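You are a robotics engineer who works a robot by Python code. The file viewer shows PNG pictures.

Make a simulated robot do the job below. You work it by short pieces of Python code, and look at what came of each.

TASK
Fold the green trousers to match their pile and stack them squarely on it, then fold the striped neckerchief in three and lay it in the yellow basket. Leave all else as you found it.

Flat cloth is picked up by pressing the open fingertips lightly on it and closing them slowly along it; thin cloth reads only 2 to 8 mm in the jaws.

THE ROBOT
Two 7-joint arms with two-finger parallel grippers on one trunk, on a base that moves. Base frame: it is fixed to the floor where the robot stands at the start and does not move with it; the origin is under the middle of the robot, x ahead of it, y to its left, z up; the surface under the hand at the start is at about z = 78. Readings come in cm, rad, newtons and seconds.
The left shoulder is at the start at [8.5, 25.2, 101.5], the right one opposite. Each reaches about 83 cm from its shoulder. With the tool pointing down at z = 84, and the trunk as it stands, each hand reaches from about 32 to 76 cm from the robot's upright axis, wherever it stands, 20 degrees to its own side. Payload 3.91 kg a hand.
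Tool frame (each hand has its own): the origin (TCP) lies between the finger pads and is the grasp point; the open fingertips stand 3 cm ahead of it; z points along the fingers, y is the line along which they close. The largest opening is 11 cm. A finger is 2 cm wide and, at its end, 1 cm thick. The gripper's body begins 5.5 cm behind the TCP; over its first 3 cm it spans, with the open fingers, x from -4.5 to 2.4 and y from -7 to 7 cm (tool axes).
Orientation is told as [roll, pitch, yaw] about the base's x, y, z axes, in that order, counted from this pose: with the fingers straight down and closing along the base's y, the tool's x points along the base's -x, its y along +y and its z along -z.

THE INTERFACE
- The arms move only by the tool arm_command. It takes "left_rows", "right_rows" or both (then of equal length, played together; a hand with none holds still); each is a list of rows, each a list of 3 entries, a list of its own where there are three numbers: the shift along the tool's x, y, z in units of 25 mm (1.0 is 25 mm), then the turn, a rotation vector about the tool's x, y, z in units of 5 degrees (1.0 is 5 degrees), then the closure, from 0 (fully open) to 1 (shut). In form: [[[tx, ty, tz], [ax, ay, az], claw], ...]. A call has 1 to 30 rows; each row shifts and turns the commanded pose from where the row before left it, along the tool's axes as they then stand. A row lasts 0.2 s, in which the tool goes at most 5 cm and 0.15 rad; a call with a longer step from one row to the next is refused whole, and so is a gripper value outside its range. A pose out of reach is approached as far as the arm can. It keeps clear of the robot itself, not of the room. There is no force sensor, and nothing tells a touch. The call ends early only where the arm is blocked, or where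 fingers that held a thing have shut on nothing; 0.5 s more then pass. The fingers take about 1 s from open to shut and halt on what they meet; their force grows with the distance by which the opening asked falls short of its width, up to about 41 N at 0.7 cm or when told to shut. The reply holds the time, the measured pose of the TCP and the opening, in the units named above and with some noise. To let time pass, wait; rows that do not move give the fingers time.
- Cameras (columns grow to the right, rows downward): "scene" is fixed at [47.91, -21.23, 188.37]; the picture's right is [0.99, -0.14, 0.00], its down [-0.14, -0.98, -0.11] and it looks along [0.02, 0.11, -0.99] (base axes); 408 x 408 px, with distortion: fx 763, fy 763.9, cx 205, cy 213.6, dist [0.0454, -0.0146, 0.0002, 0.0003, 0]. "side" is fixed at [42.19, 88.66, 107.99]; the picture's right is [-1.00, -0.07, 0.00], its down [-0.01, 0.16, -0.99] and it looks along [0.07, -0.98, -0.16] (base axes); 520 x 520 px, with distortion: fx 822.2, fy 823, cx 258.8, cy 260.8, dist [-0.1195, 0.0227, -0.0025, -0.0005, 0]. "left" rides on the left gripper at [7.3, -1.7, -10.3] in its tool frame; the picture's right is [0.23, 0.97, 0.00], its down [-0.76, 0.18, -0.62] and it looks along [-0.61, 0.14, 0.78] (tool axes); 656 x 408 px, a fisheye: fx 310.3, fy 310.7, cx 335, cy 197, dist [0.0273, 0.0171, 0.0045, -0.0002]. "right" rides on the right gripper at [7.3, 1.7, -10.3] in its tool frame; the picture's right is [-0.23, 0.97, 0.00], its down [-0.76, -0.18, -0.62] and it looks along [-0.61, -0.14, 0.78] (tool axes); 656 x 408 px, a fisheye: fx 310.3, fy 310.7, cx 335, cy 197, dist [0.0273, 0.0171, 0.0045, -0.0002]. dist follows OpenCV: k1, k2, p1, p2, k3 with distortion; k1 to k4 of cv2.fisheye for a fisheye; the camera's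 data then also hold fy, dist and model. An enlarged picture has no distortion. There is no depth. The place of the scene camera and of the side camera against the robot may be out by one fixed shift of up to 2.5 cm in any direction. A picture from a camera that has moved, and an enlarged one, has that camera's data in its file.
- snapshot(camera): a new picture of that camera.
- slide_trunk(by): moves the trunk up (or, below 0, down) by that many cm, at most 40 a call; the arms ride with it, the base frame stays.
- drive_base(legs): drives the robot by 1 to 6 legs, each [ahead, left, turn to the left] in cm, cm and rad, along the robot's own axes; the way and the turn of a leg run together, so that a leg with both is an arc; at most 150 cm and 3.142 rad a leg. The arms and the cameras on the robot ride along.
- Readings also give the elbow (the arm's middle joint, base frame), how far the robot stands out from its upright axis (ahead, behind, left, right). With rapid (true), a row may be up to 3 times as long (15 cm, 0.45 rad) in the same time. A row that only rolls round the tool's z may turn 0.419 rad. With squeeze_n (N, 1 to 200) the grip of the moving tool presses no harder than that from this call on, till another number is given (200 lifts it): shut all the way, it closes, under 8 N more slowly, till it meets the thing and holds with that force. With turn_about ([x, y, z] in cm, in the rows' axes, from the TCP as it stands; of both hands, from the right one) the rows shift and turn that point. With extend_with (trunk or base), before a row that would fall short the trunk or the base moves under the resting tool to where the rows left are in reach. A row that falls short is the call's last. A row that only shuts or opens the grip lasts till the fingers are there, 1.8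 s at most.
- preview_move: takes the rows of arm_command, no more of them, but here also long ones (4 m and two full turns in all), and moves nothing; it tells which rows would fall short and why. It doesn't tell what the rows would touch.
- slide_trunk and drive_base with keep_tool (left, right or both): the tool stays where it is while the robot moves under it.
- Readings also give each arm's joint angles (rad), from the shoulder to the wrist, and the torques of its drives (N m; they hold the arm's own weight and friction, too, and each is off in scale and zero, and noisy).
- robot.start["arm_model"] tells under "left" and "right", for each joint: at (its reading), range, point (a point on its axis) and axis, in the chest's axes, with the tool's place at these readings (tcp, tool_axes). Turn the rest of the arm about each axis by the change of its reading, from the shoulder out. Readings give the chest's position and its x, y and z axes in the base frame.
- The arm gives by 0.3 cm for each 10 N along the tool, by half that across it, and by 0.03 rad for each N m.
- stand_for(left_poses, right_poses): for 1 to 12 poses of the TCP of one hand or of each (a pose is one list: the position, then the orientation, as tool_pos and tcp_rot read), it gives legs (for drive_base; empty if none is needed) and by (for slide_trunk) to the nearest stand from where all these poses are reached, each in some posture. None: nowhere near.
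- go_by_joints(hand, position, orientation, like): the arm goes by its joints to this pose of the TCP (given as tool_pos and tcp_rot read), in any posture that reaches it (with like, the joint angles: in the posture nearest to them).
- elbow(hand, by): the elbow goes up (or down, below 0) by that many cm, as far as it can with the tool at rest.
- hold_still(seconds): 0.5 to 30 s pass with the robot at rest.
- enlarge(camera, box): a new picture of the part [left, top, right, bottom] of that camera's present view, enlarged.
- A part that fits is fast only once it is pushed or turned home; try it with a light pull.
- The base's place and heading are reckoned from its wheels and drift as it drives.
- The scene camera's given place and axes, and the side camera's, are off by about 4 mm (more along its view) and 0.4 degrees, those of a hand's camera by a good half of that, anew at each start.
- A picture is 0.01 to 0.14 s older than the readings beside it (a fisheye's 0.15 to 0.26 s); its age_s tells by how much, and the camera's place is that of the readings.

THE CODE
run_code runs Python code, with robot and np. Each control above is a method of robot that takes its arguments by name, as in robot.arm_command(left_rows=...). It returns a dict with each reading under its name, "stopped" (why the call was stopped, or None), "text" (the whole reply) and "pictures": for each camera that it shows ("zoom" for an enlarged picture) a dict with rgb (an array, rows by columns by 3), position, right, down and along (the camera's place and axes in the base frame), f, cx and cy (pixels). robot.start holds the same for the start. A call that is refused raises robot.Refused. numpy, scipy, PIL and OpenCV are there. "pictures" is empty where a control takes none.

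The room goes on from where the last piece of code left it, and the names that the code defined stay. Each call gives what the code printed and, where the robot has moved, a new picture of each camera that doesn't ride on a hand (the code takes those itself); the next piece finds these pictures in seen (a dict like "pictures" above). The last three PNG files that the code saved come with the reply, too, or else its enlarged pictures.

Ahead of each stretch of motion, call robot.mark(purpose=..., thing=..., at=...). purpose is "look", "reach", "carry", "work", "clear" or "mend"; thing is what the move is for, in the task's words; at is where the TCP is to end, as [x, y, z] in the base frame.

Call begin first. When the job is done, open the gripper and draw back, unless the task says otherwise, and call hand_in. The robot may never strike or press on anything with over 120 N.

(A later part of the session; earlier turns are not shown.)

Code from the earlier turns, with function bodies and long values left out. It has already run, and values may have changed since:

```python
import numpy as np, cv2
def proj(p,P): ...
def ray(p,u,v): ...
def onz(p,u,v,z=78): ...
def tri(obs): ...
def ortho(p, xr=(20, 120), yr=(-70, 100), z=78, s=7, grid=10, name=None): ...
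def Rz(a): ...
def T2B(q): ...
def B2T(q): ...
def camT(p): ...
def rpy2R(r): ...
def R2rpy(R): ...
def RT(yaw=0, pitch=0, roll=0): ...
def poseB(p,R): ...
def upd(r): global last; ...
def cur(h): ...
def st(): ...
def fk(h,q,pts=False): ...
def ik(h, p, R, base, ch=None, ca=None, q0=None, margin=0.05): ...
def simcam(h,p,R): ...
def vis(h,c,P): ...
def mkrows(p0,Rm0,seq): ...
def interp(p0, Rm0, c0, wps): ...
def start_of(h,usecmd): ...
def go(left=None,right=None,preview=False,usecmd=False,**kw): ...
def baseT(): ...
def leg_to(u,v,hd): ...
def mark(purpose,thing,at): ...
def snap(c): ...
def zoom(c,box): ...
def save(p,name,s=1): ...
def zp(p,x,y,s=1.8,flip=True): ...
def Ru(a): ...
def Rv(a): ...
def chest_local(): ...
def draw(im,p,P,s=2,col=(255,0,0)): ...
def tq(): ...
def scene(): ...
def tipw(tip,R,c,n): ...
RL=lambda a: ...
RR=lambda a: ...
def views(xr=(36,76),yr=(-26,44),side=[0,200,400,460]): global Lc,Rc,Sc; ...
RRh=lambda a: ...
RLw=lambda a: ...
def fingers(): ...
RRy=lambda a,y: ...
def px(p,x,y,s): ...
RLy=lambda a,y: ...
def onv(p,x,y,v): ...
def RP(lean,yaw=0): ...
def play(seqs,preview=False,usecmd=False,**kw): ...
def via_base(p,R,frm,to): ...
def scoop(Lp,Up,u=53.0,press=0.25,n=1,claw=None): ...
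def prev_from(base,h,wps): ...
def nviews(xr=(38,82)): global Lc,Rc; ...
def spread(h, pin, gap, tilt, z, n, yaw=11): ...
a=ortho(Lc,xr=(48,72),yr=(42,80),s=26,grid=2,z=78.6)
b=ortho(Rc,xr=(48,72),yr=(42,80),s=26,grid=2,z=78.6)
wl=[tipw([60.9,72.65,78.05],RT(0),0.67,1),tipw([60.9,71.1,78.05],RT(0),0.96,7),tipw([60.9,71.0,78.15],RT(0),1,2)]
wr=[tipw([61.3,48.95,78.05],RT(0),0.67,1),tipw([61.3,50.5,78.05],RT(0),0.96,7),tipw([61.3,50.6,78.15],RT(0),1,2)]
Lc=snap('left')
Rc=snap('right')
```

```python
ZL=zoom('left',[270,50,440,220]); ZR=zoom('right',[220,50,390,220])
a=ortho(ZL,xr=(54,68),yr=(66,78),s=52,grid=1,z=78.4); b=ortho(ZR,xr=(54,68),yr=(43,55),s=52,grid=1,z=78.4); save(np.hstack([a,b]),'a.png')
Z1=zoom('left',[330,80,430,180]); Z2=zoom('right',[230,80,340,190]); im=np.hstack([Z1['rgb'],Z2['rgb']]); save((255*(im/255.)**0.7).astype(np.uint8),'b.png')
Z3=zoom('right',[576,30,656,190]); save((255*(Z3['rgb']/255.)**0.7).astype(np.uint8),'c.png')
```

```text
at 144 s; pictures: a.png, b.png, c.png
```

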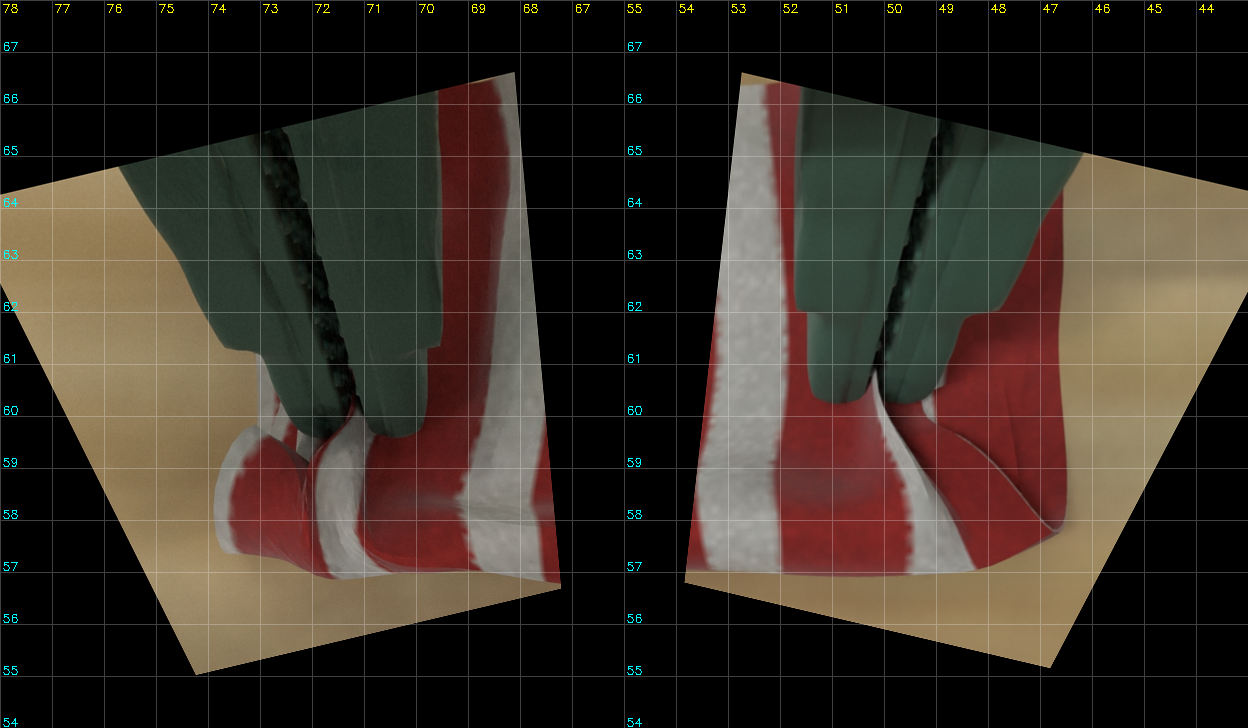

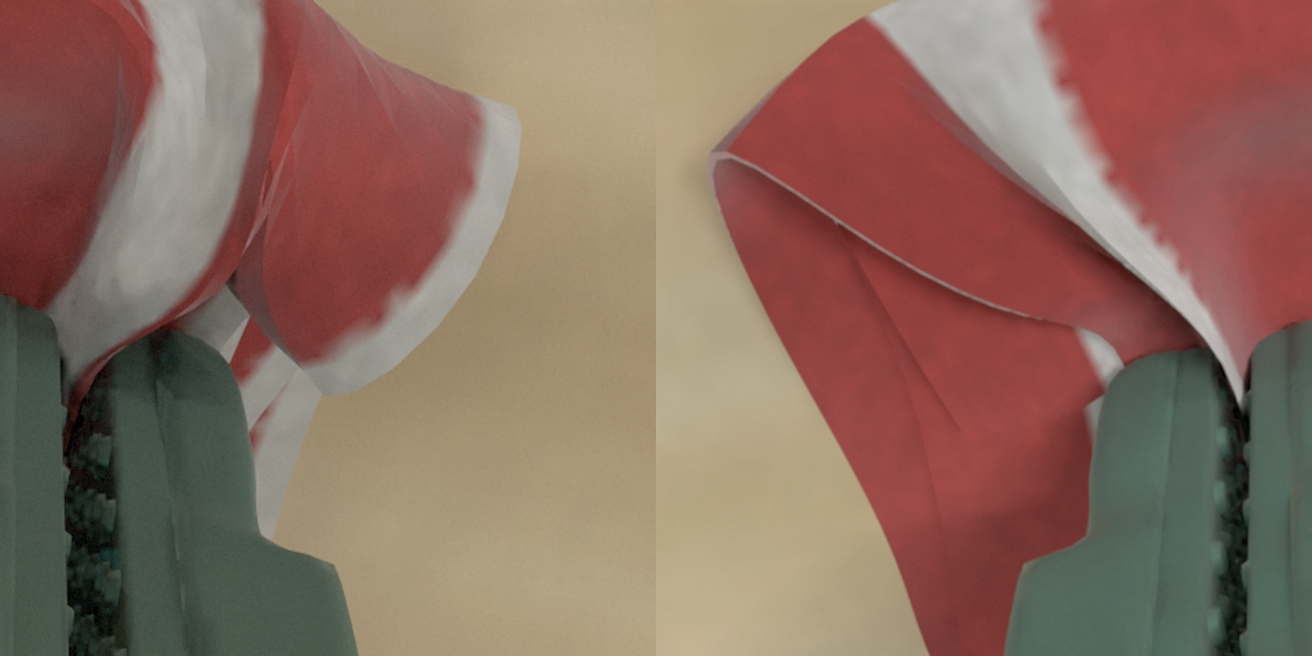

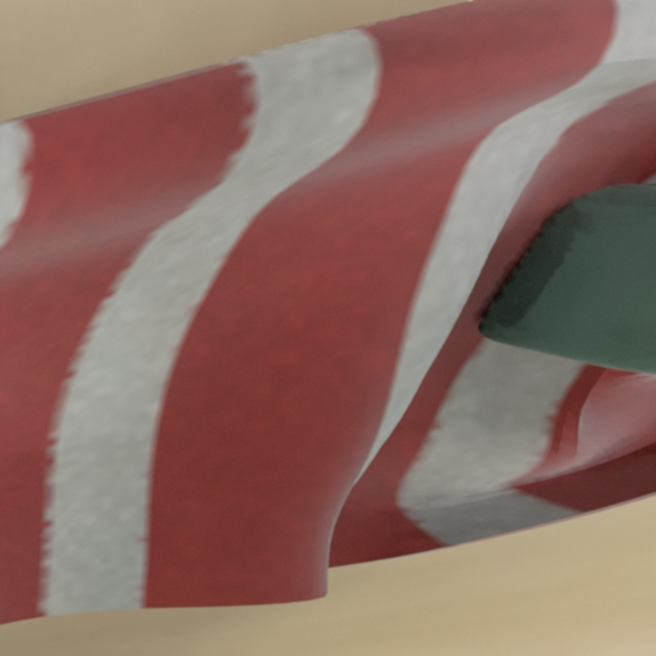

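```python
mark('mend','striped neckerchief',[61.3,48.8,81.3])
wl=[tipw([60.9,71.05,78.08],RT(0),0.97,2),tipw([60.9,72.8,78.08],RT(0),0.65,7),tipw([60.9,72.85,80.2],RT(0),0.64,3)]
wr=[tipw([61.3,50.55,78.08],RT(0),0.97,2),tipw([61.3,48.8,78.08],RT(0),0.65,7),tipw([61.3,48.75,80.2],RT(0),0.64,3)]
go(left=wl,right=wr,usecmd=True); st()
def sviews(xr=(48,72),yr=(42,80),z=78.6):
    global Lc,Rc
    Lc=snap('left'); Rc=snap('right'); save(np.vstack([Lc['rgb'],Rc['rgb']]),'b.png',1.6)
    a=ortho(Lc,xr=xr,yr=yr,s=26,grid=2,z=z); b=ortho(Rc,xr=xr,yr=yr,s=26,grid=2,z=z); save(np.vstack([a,b]),'a.png')
sviews()
```

```text
left [60.84 72.84 83.31] rpy [-0.2  0.  -0. ] gap 3.84 q [2.033, 0.621, -2.009, 1.785, -1.642, 1.15, -2.327] elbow [ 40.  91. 115.]
right [61.26 48.68 83.28] rpy [-0.  -0.1 -0.1] gap 3.88 q [1.773, 0.398, -1.723, 1.92, -1.861, 1.422, -1.223] elbow [ 69.  19. 108.]
base [22.14 39.5 ] 20.5 t 146.8 stopped None trunk [-41.7, 9.8] out [53.0, 28.0, 50.0, 42.0]
at 147 s; pictures: scene, side, b.png, a.png
```

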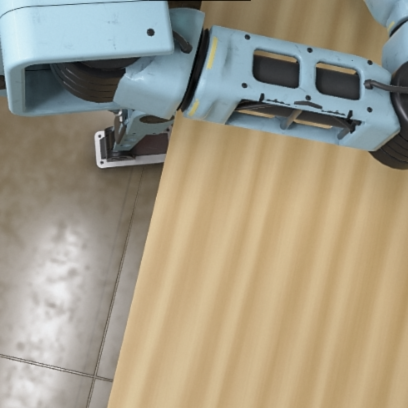

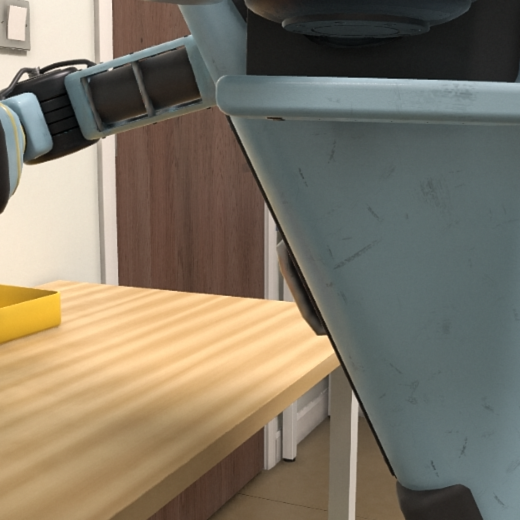

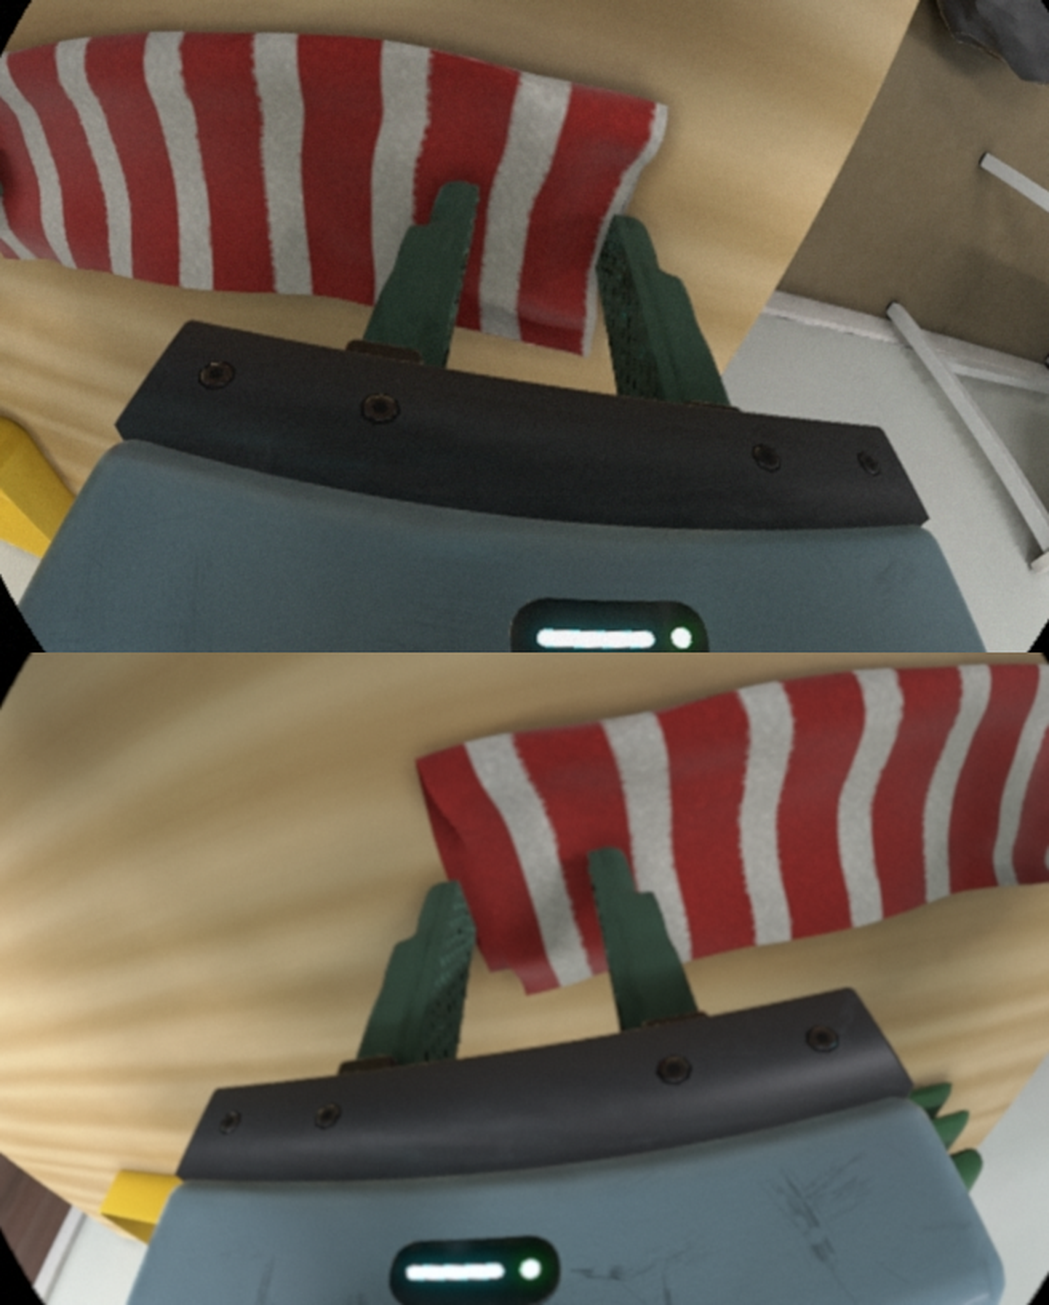

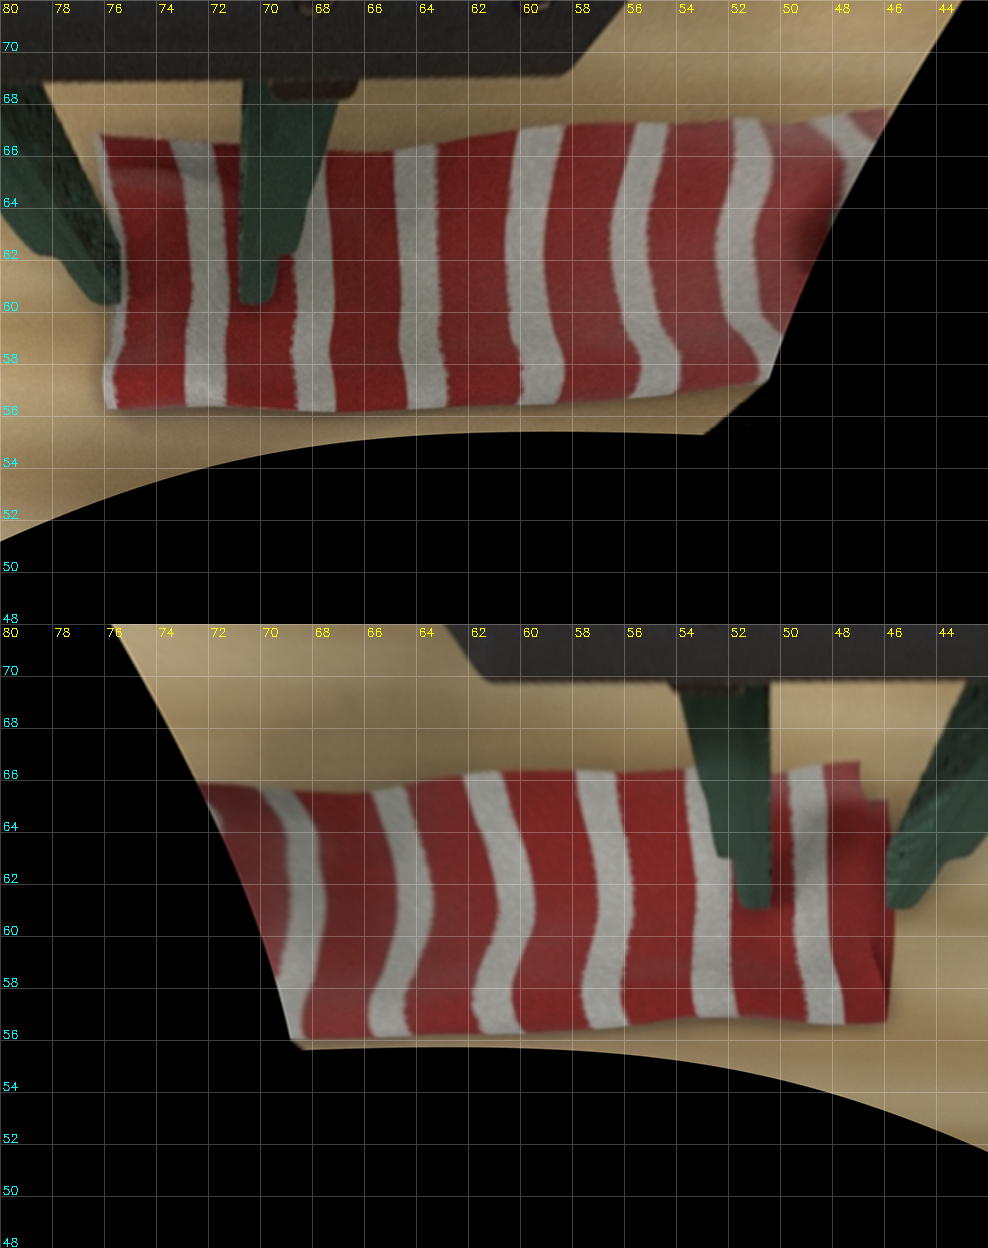

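```python
mark('reach','striped neckerchief',[65.2,49.0,81.3])
wl=[tipw([61.8,72.8,81.6],RT(14),0.64,2),tipw([64.9,72.5,81.2],RL(0),0.63,10)]
wr=[tipw([62.2,48.8,81.6],RT(-14),0.64,2),tipw([65.2,49.0,81.2],RR(0),0.63,10)]
go(left=wl,right=wr,usecmd=True); st()
ZL=zoom('left',[215,0,455,240]); ZR=zoom('right',[215,0,455,240])
Lc=snap('left'); Rc=snap('right'); save(np.vstack([Lc['rgb'],Rc['rgb']]),'b.png',1.6)
a=ortho(ZL,xr=(56,70),yr=(65,79),s=44,grid=1,z=79); b=ortho(ZR,xr=(56,70),yr=(42,56),s=44,grid=1,z=79); save(np.hstack([a,b]),'a.png')
```

```text
left [64.85 72.54 84.24] rpy [ 0.  -0.1 90.2] gap 4.12 q [2.039, 0.532, -1.979, 1.632, -1.571, 1.178, -0.831] elbow [ 42.  89. 115.]
right [65.13 48.96 84.27] rpy [ -0.4   0.2 -90.1] gap 3.88 q [1.691, 0.422, -1.56, 1.822, -1.874, 1.524, 0.192] elbow [ 68.  18. 106.]
base [22.14 39.5 ] 20.5 t 149.7 stopped None trunk [-41.7, 9.8] out [58.0, 28.0, 47.0, 42.0]
at 150 s; pictures: scene, side, b.png, a.png
```

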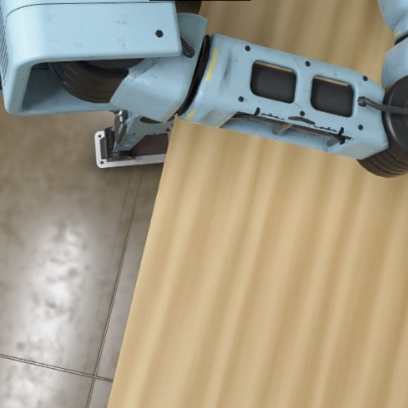

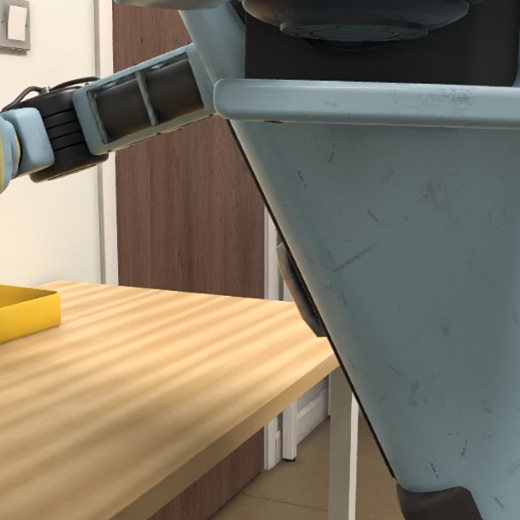

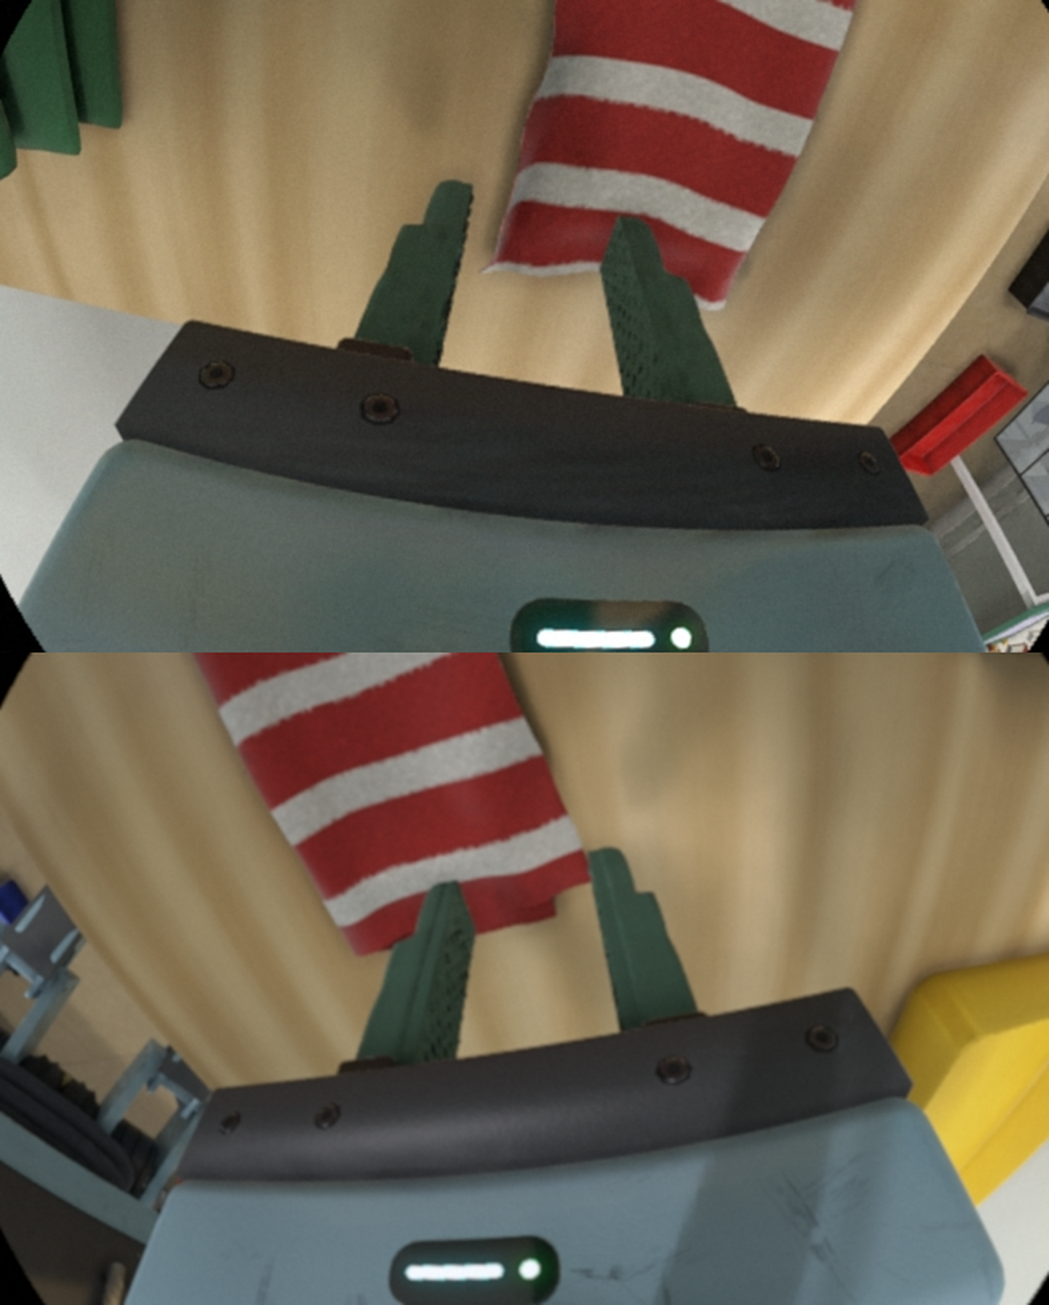

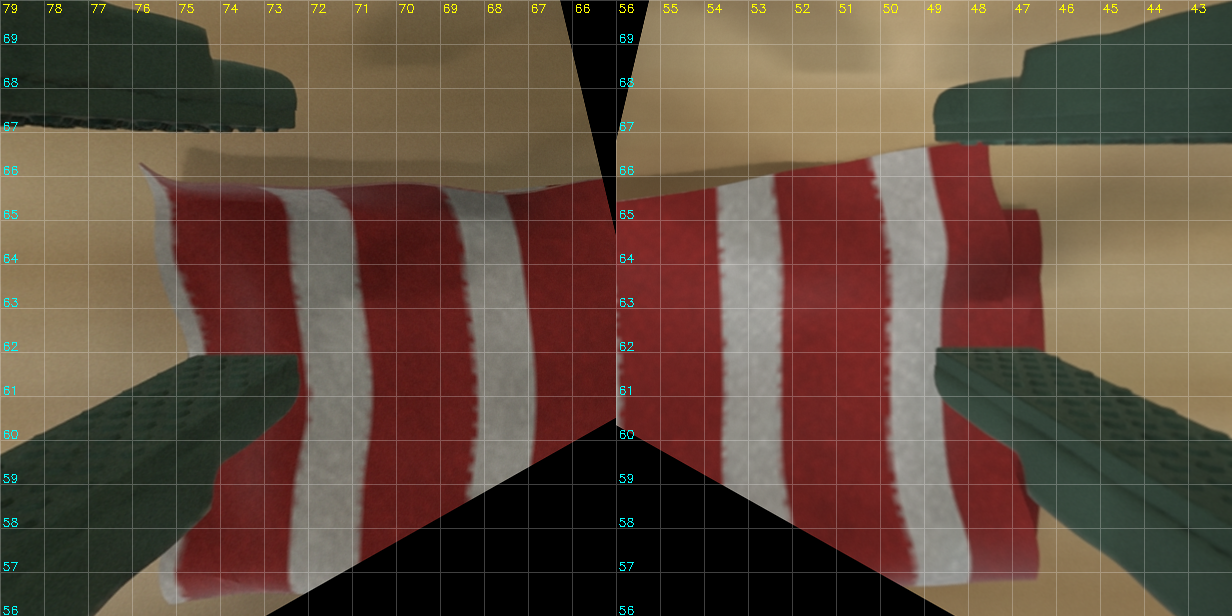

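```python
wl=[tipw([64.8,72.5,79.3],RL(2),1-4.0/11,2),tipw([64.8,72.5,78.05],RL(2),1-4.0/11,3),tipw([63.75,72.5,78.05],RL(2.5),1-1.9/11,5)]
wr=[tipw([65.3,49.6,79.6],RR(2),1-4.4/11,2),tipw([65.3,49.6,78.05],RR(2),1-4.4/11,3),tipw([64.05,49.6,78.05],RR(2.5),1-1.9/11,5)]
go(left=wl,right=wr,usecmd=True); st(); tq(); fingers()
Lc=snap('left'); Rc=snap('right'); save(np.vstack([Lc['rgb'],Rc['rgb']]),'b.png',1.6)
```

```text
left [63.89 72.52 81.26] rpy [ 2.5  0.3 90.2] gap 1.86 q [1.979, 0.518, -1.991, 1.593, -1.574, 1.166, -0.852] elbow [ 42.  89. 113.]
right [64.18 49.54 81.28] rpy [ -2.7   0.3 -90.1] gap 1.74 q [1.635, 0.398, -1.578, 1.77, -1.894, 1.478, 0.173] elbow [ 68.  19. 104.]
base [22.14 39.5 ] 20.5 t 152.1 stopped None trunk [-41.7, 9.8] out [57.0, 28.0, 47.0, 41.0]
tqL [16.6, 0.1, 5.22, 1.99, 0.01, 0.05, 0.18] 
tqR [19.0, -0.35, 7.04, 1.13, 0.18, 0.11, 0.12]
at 152 s; pictures: scene, side, a.png, b.png
```

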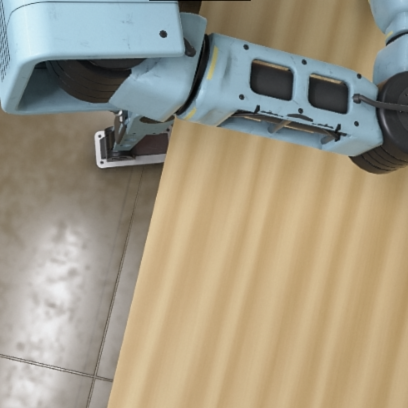

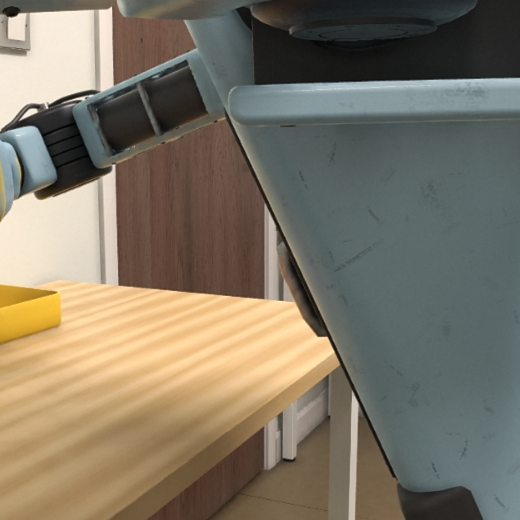

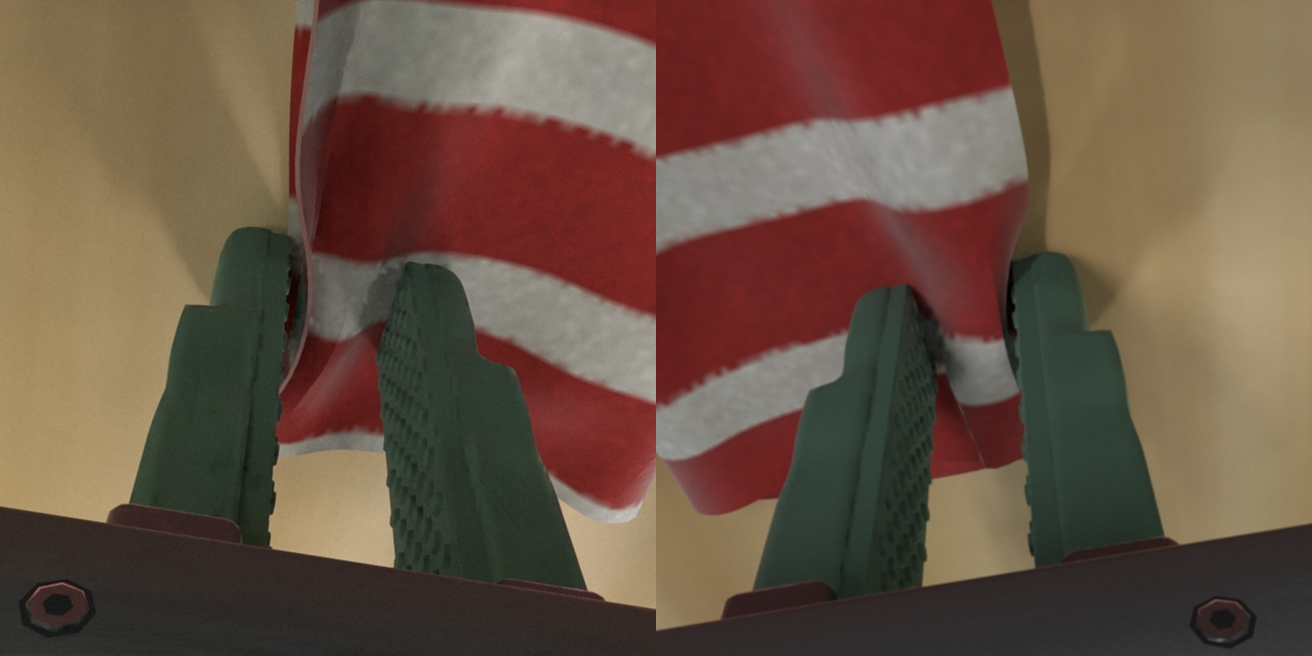

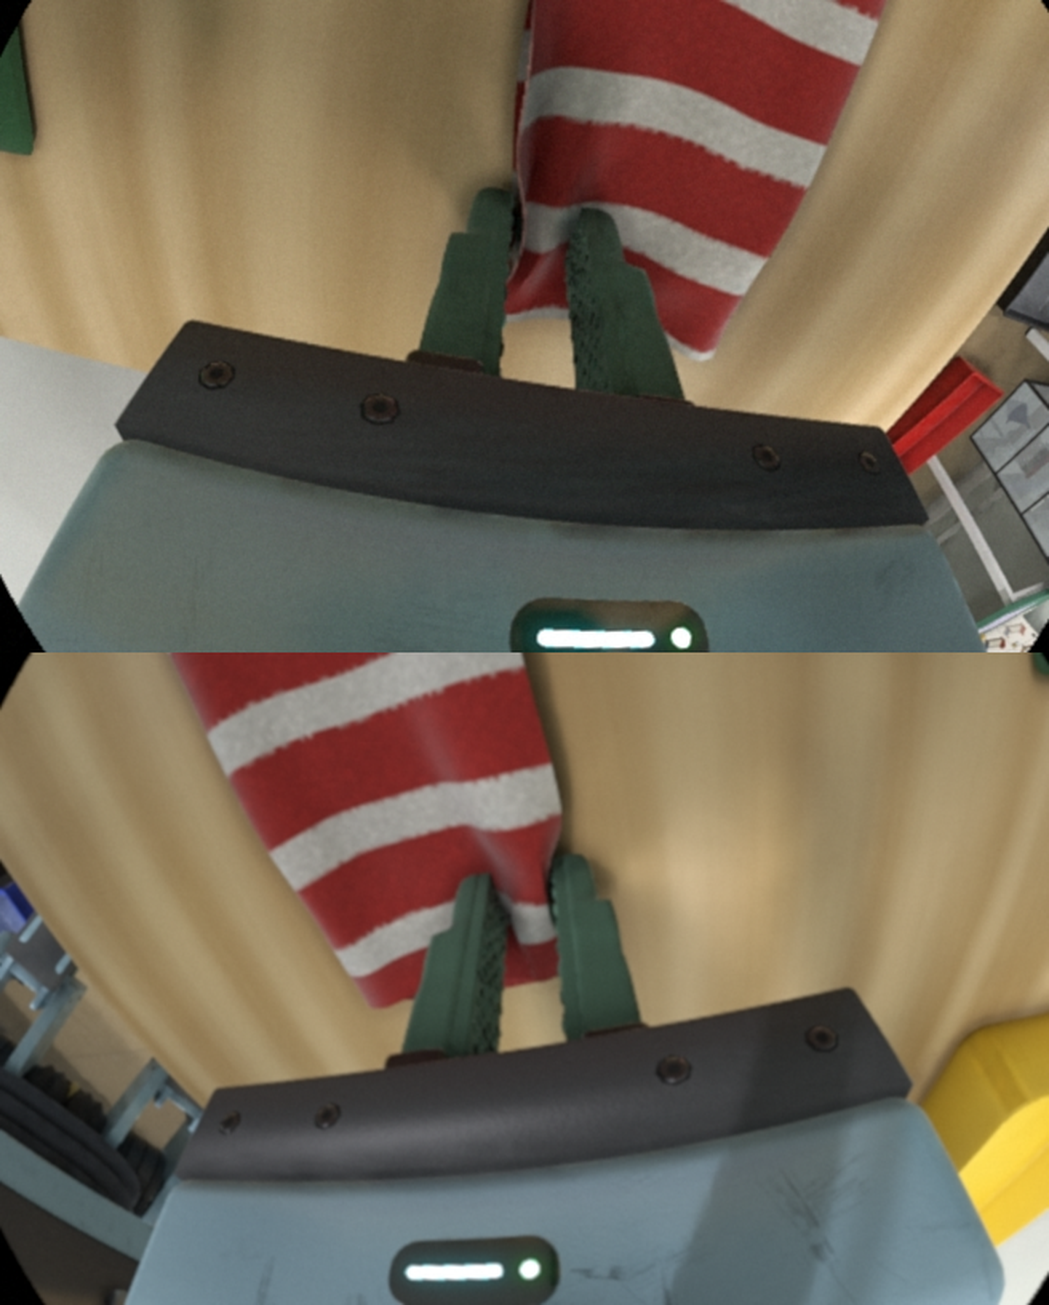

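```python
wl=[tipw([63.0,72.5,78.05],RL(2.5),0.97,4),tipw([62.95,72.5,78.15],RL(2),1,2)]
wr=[tipw([63.3,49.6,78.05],RR(2.5),0.97,4),tipw([63.25,49.6,78.15],RR(2),1,2)]
go(left=wl,right=wr,usecmd=True); st(); fingers()
Lc=snap('left'); Rc=snap('right'); save(np.vstack([Lc['rgb'],Rc['rgb']]),'b.png',1.6)
```

```text
left [63.01 72.47 81.31] rpy [ 1.9 -0.1 89.9] gap 0.22 q [1.986, 0.538, -2.0, 1.644, -1.602, 1.159, -0.817] elbow [ 42.  89. 114.]
right [63.29 49.63 81.44] rpy [ -2.5   0.3 -90. ] gap 0.22 q [1.634, 0.393, -1.581, 1.796, -1.902, 1.487, 0.202] elbow [ 68.  19. 104.]
base [22.14 39.5 ] 20.5 t 153.9 stopped None trunk [-41.7, 9.8] out [56.0, 28.0, 48.0, 41.0]
at 154 s; pictures: scene, side, a.png, b.png
```

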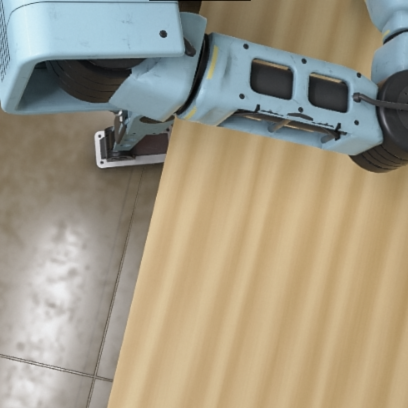

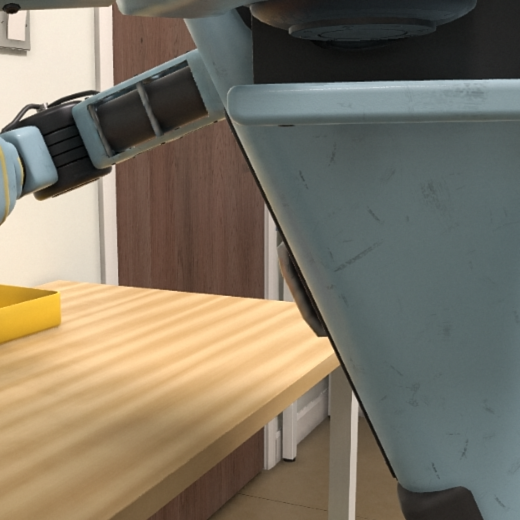

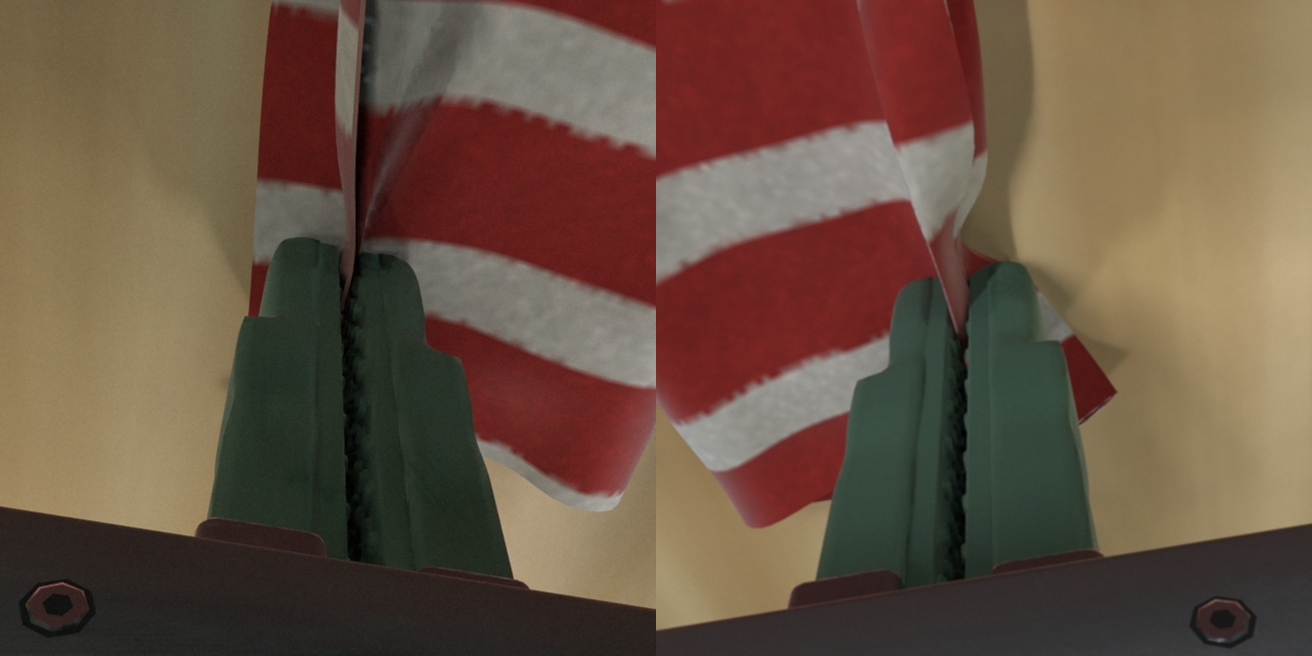

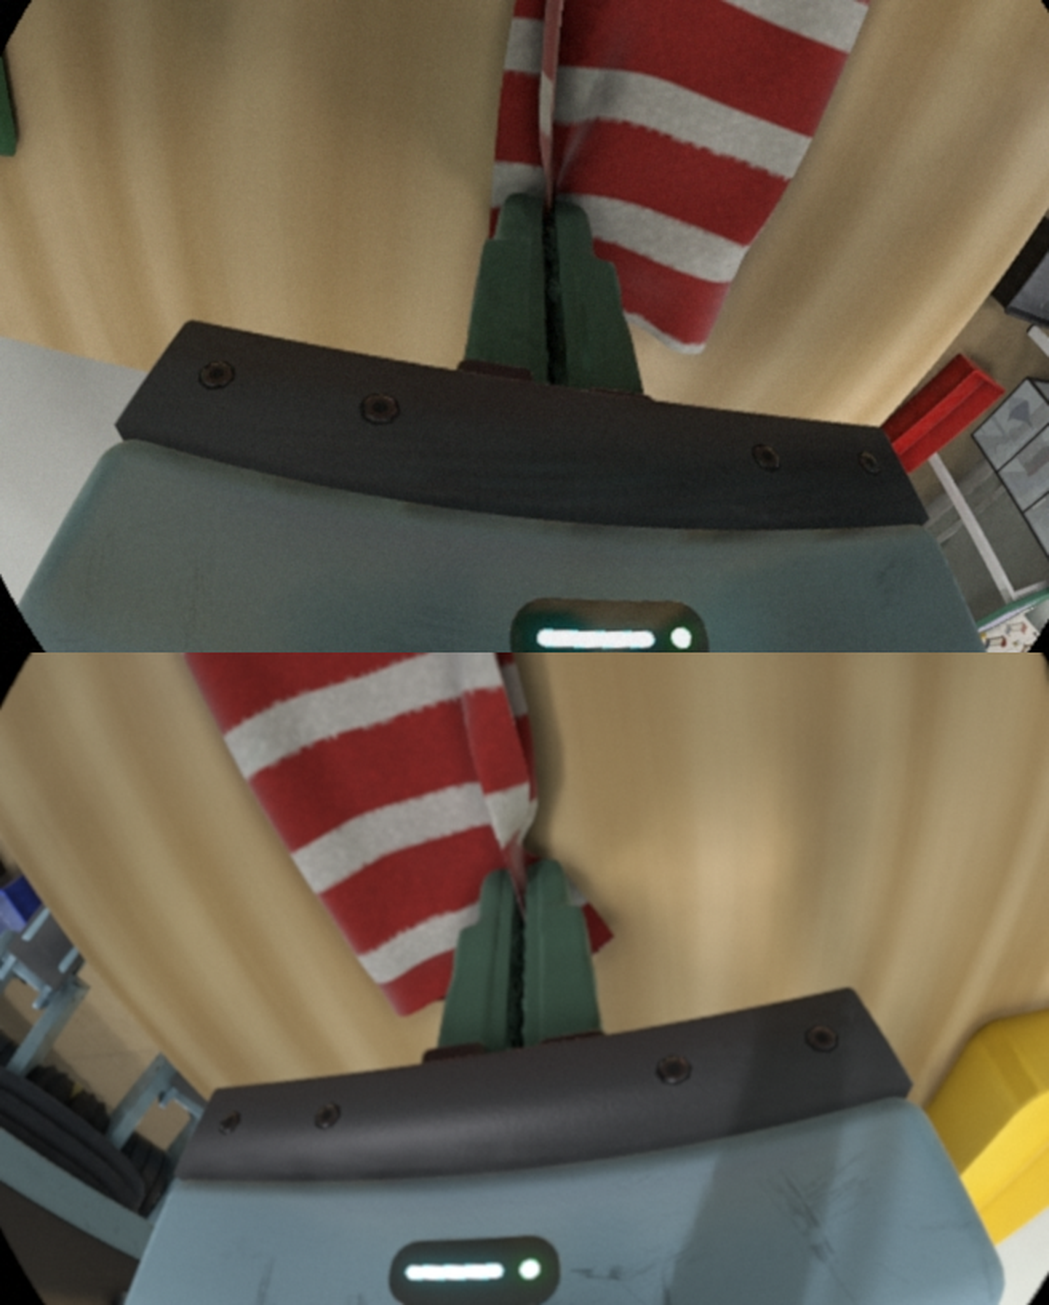

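```python
ZL=zoom('left',[260,0,440,180]); ZR=zoom('right',[240,20,420,200])
a=ortho(ZL,xr=(56,68),yr=(65,77),s=52,grid=1,z=78.5); b=ortho(ZR,xr=(56,68),yr=(44,56),s=52,grid=1,z=78.5); save(np.hstack([a,b]),'a.png')
Z1=zoom('left',[280,70,390,180]); Z2=zoom('right',[280,80,395,195]); im=np.hstack([Z1['rgb'],Z2['rgb']]); save((255*(im/255.)**0.65).astype(np.uint8),'b.png')
Z1=zoom('left',[290,0,400,110]); Z2=zoom('right',[250,0,360,110]); im=np.hstack([Z1['rgb'],Z2['rgb']]); save((255*(im/255.)**0.65).astype(np.uint8),'c.png')
```

```text
at 154 s; pictures: a.png, b.png, c.png
```

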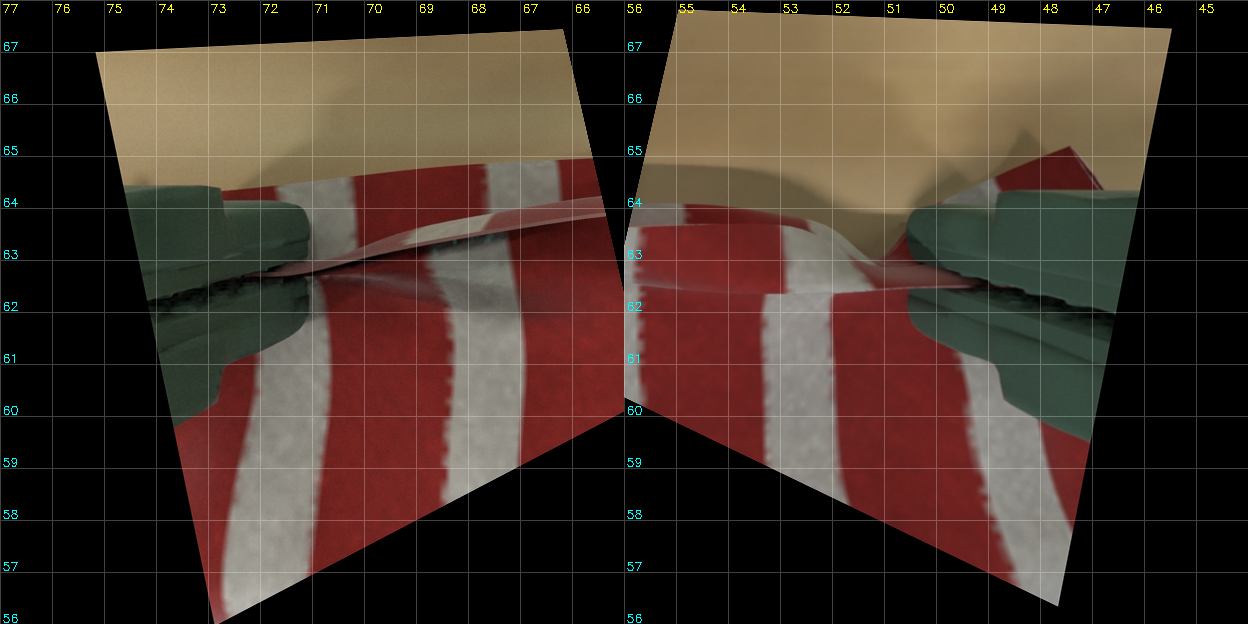

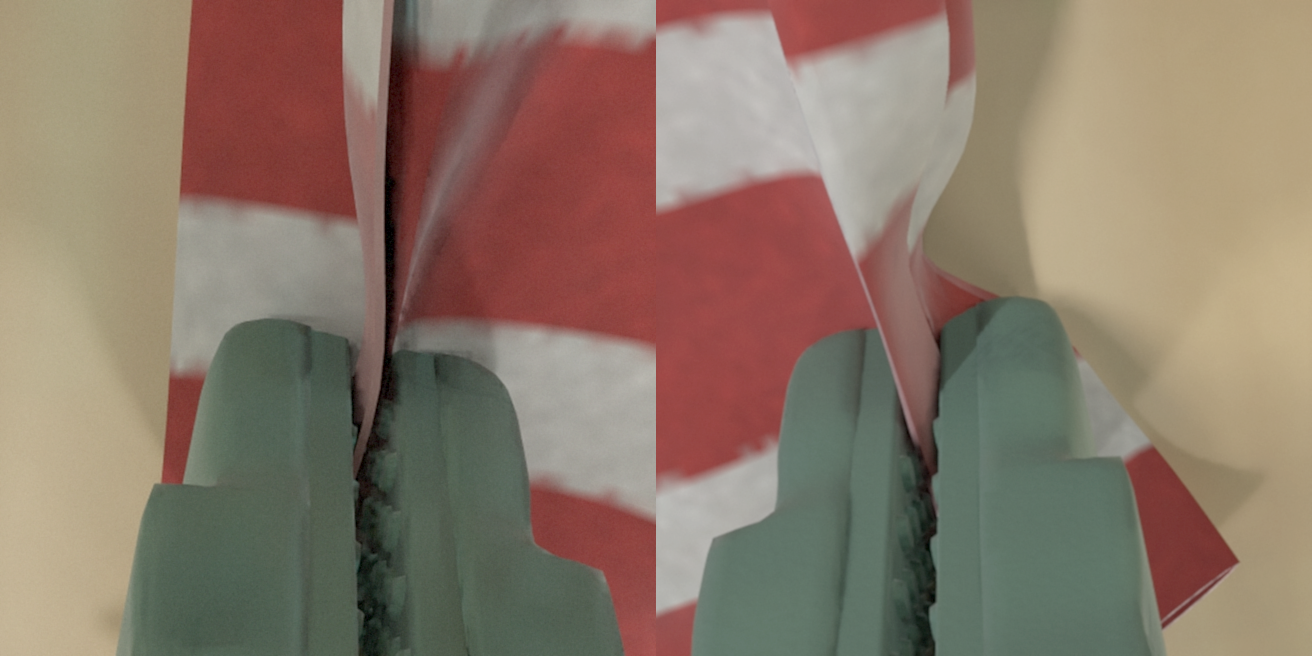

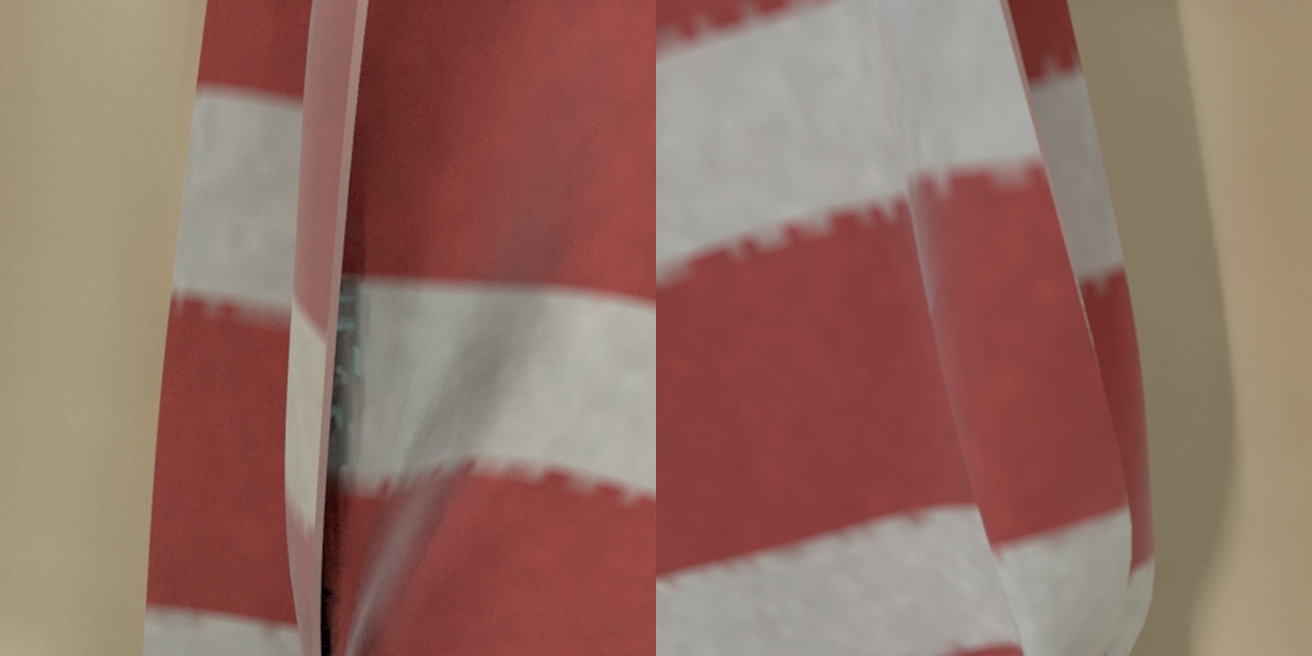

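```python
mark('mend','striped neckerchief',[60.0,72.5,81.3])
def bite(pin,pout,z,a,n,v=72.5,Rf=RL):
    g=pout-pin; return tipw([(pin+pout)/2,v,z],Rf(a),min(1,1-g/11),n)
wl=[bite(62.5,63.4,78.9,4,2),bite(59.65,63.85,79.2,4,4),bite(59.65,63.85,77.95,2,3),bite(59.65,61.9,77.95,3,6)]
go(left=wl,usecmd=True); st(); tq()
Lc=snap('left'); Z1=zoom('left',[240,20,460,240]); save((255*(Z1['rgb']/255.)**0.75).astype(np.uint8),'a.png',1.5); save(Lc,'b.png',1.6)
```

```text
left [61.06 72.53 81.32] rpy [ 2.8  0.3 90. ] gap 2.2 q [2.004, 0.574, -2.025, 1.714, -1.604, 1.152, -0.789] elbow [ 41.  90. 114.]
right [63.28 49.59 81.44] rpy [ -2.4   0.2 -90. ] gap 0.22 q [1.635, 0.393, -1.581, 1.798, -1.902, 1.487, 0.204] elbow [ 68.  19. 104.]
base [22.14 39.5 ] 20.5 t 157.2 stopped None trunk [-41.7, 9.8] out [55.0, 28.0, 48.0, 41.0]
tqL [15.32, 0.34, 4.25, 2.24, -0.01, 0.15, 0.19] 
tqR [19.17, -0.2, 6.69, 0.7, -0.06, 0.18, 0.12]
at 157 s; pictures: scene, side, a.png, b.png
```

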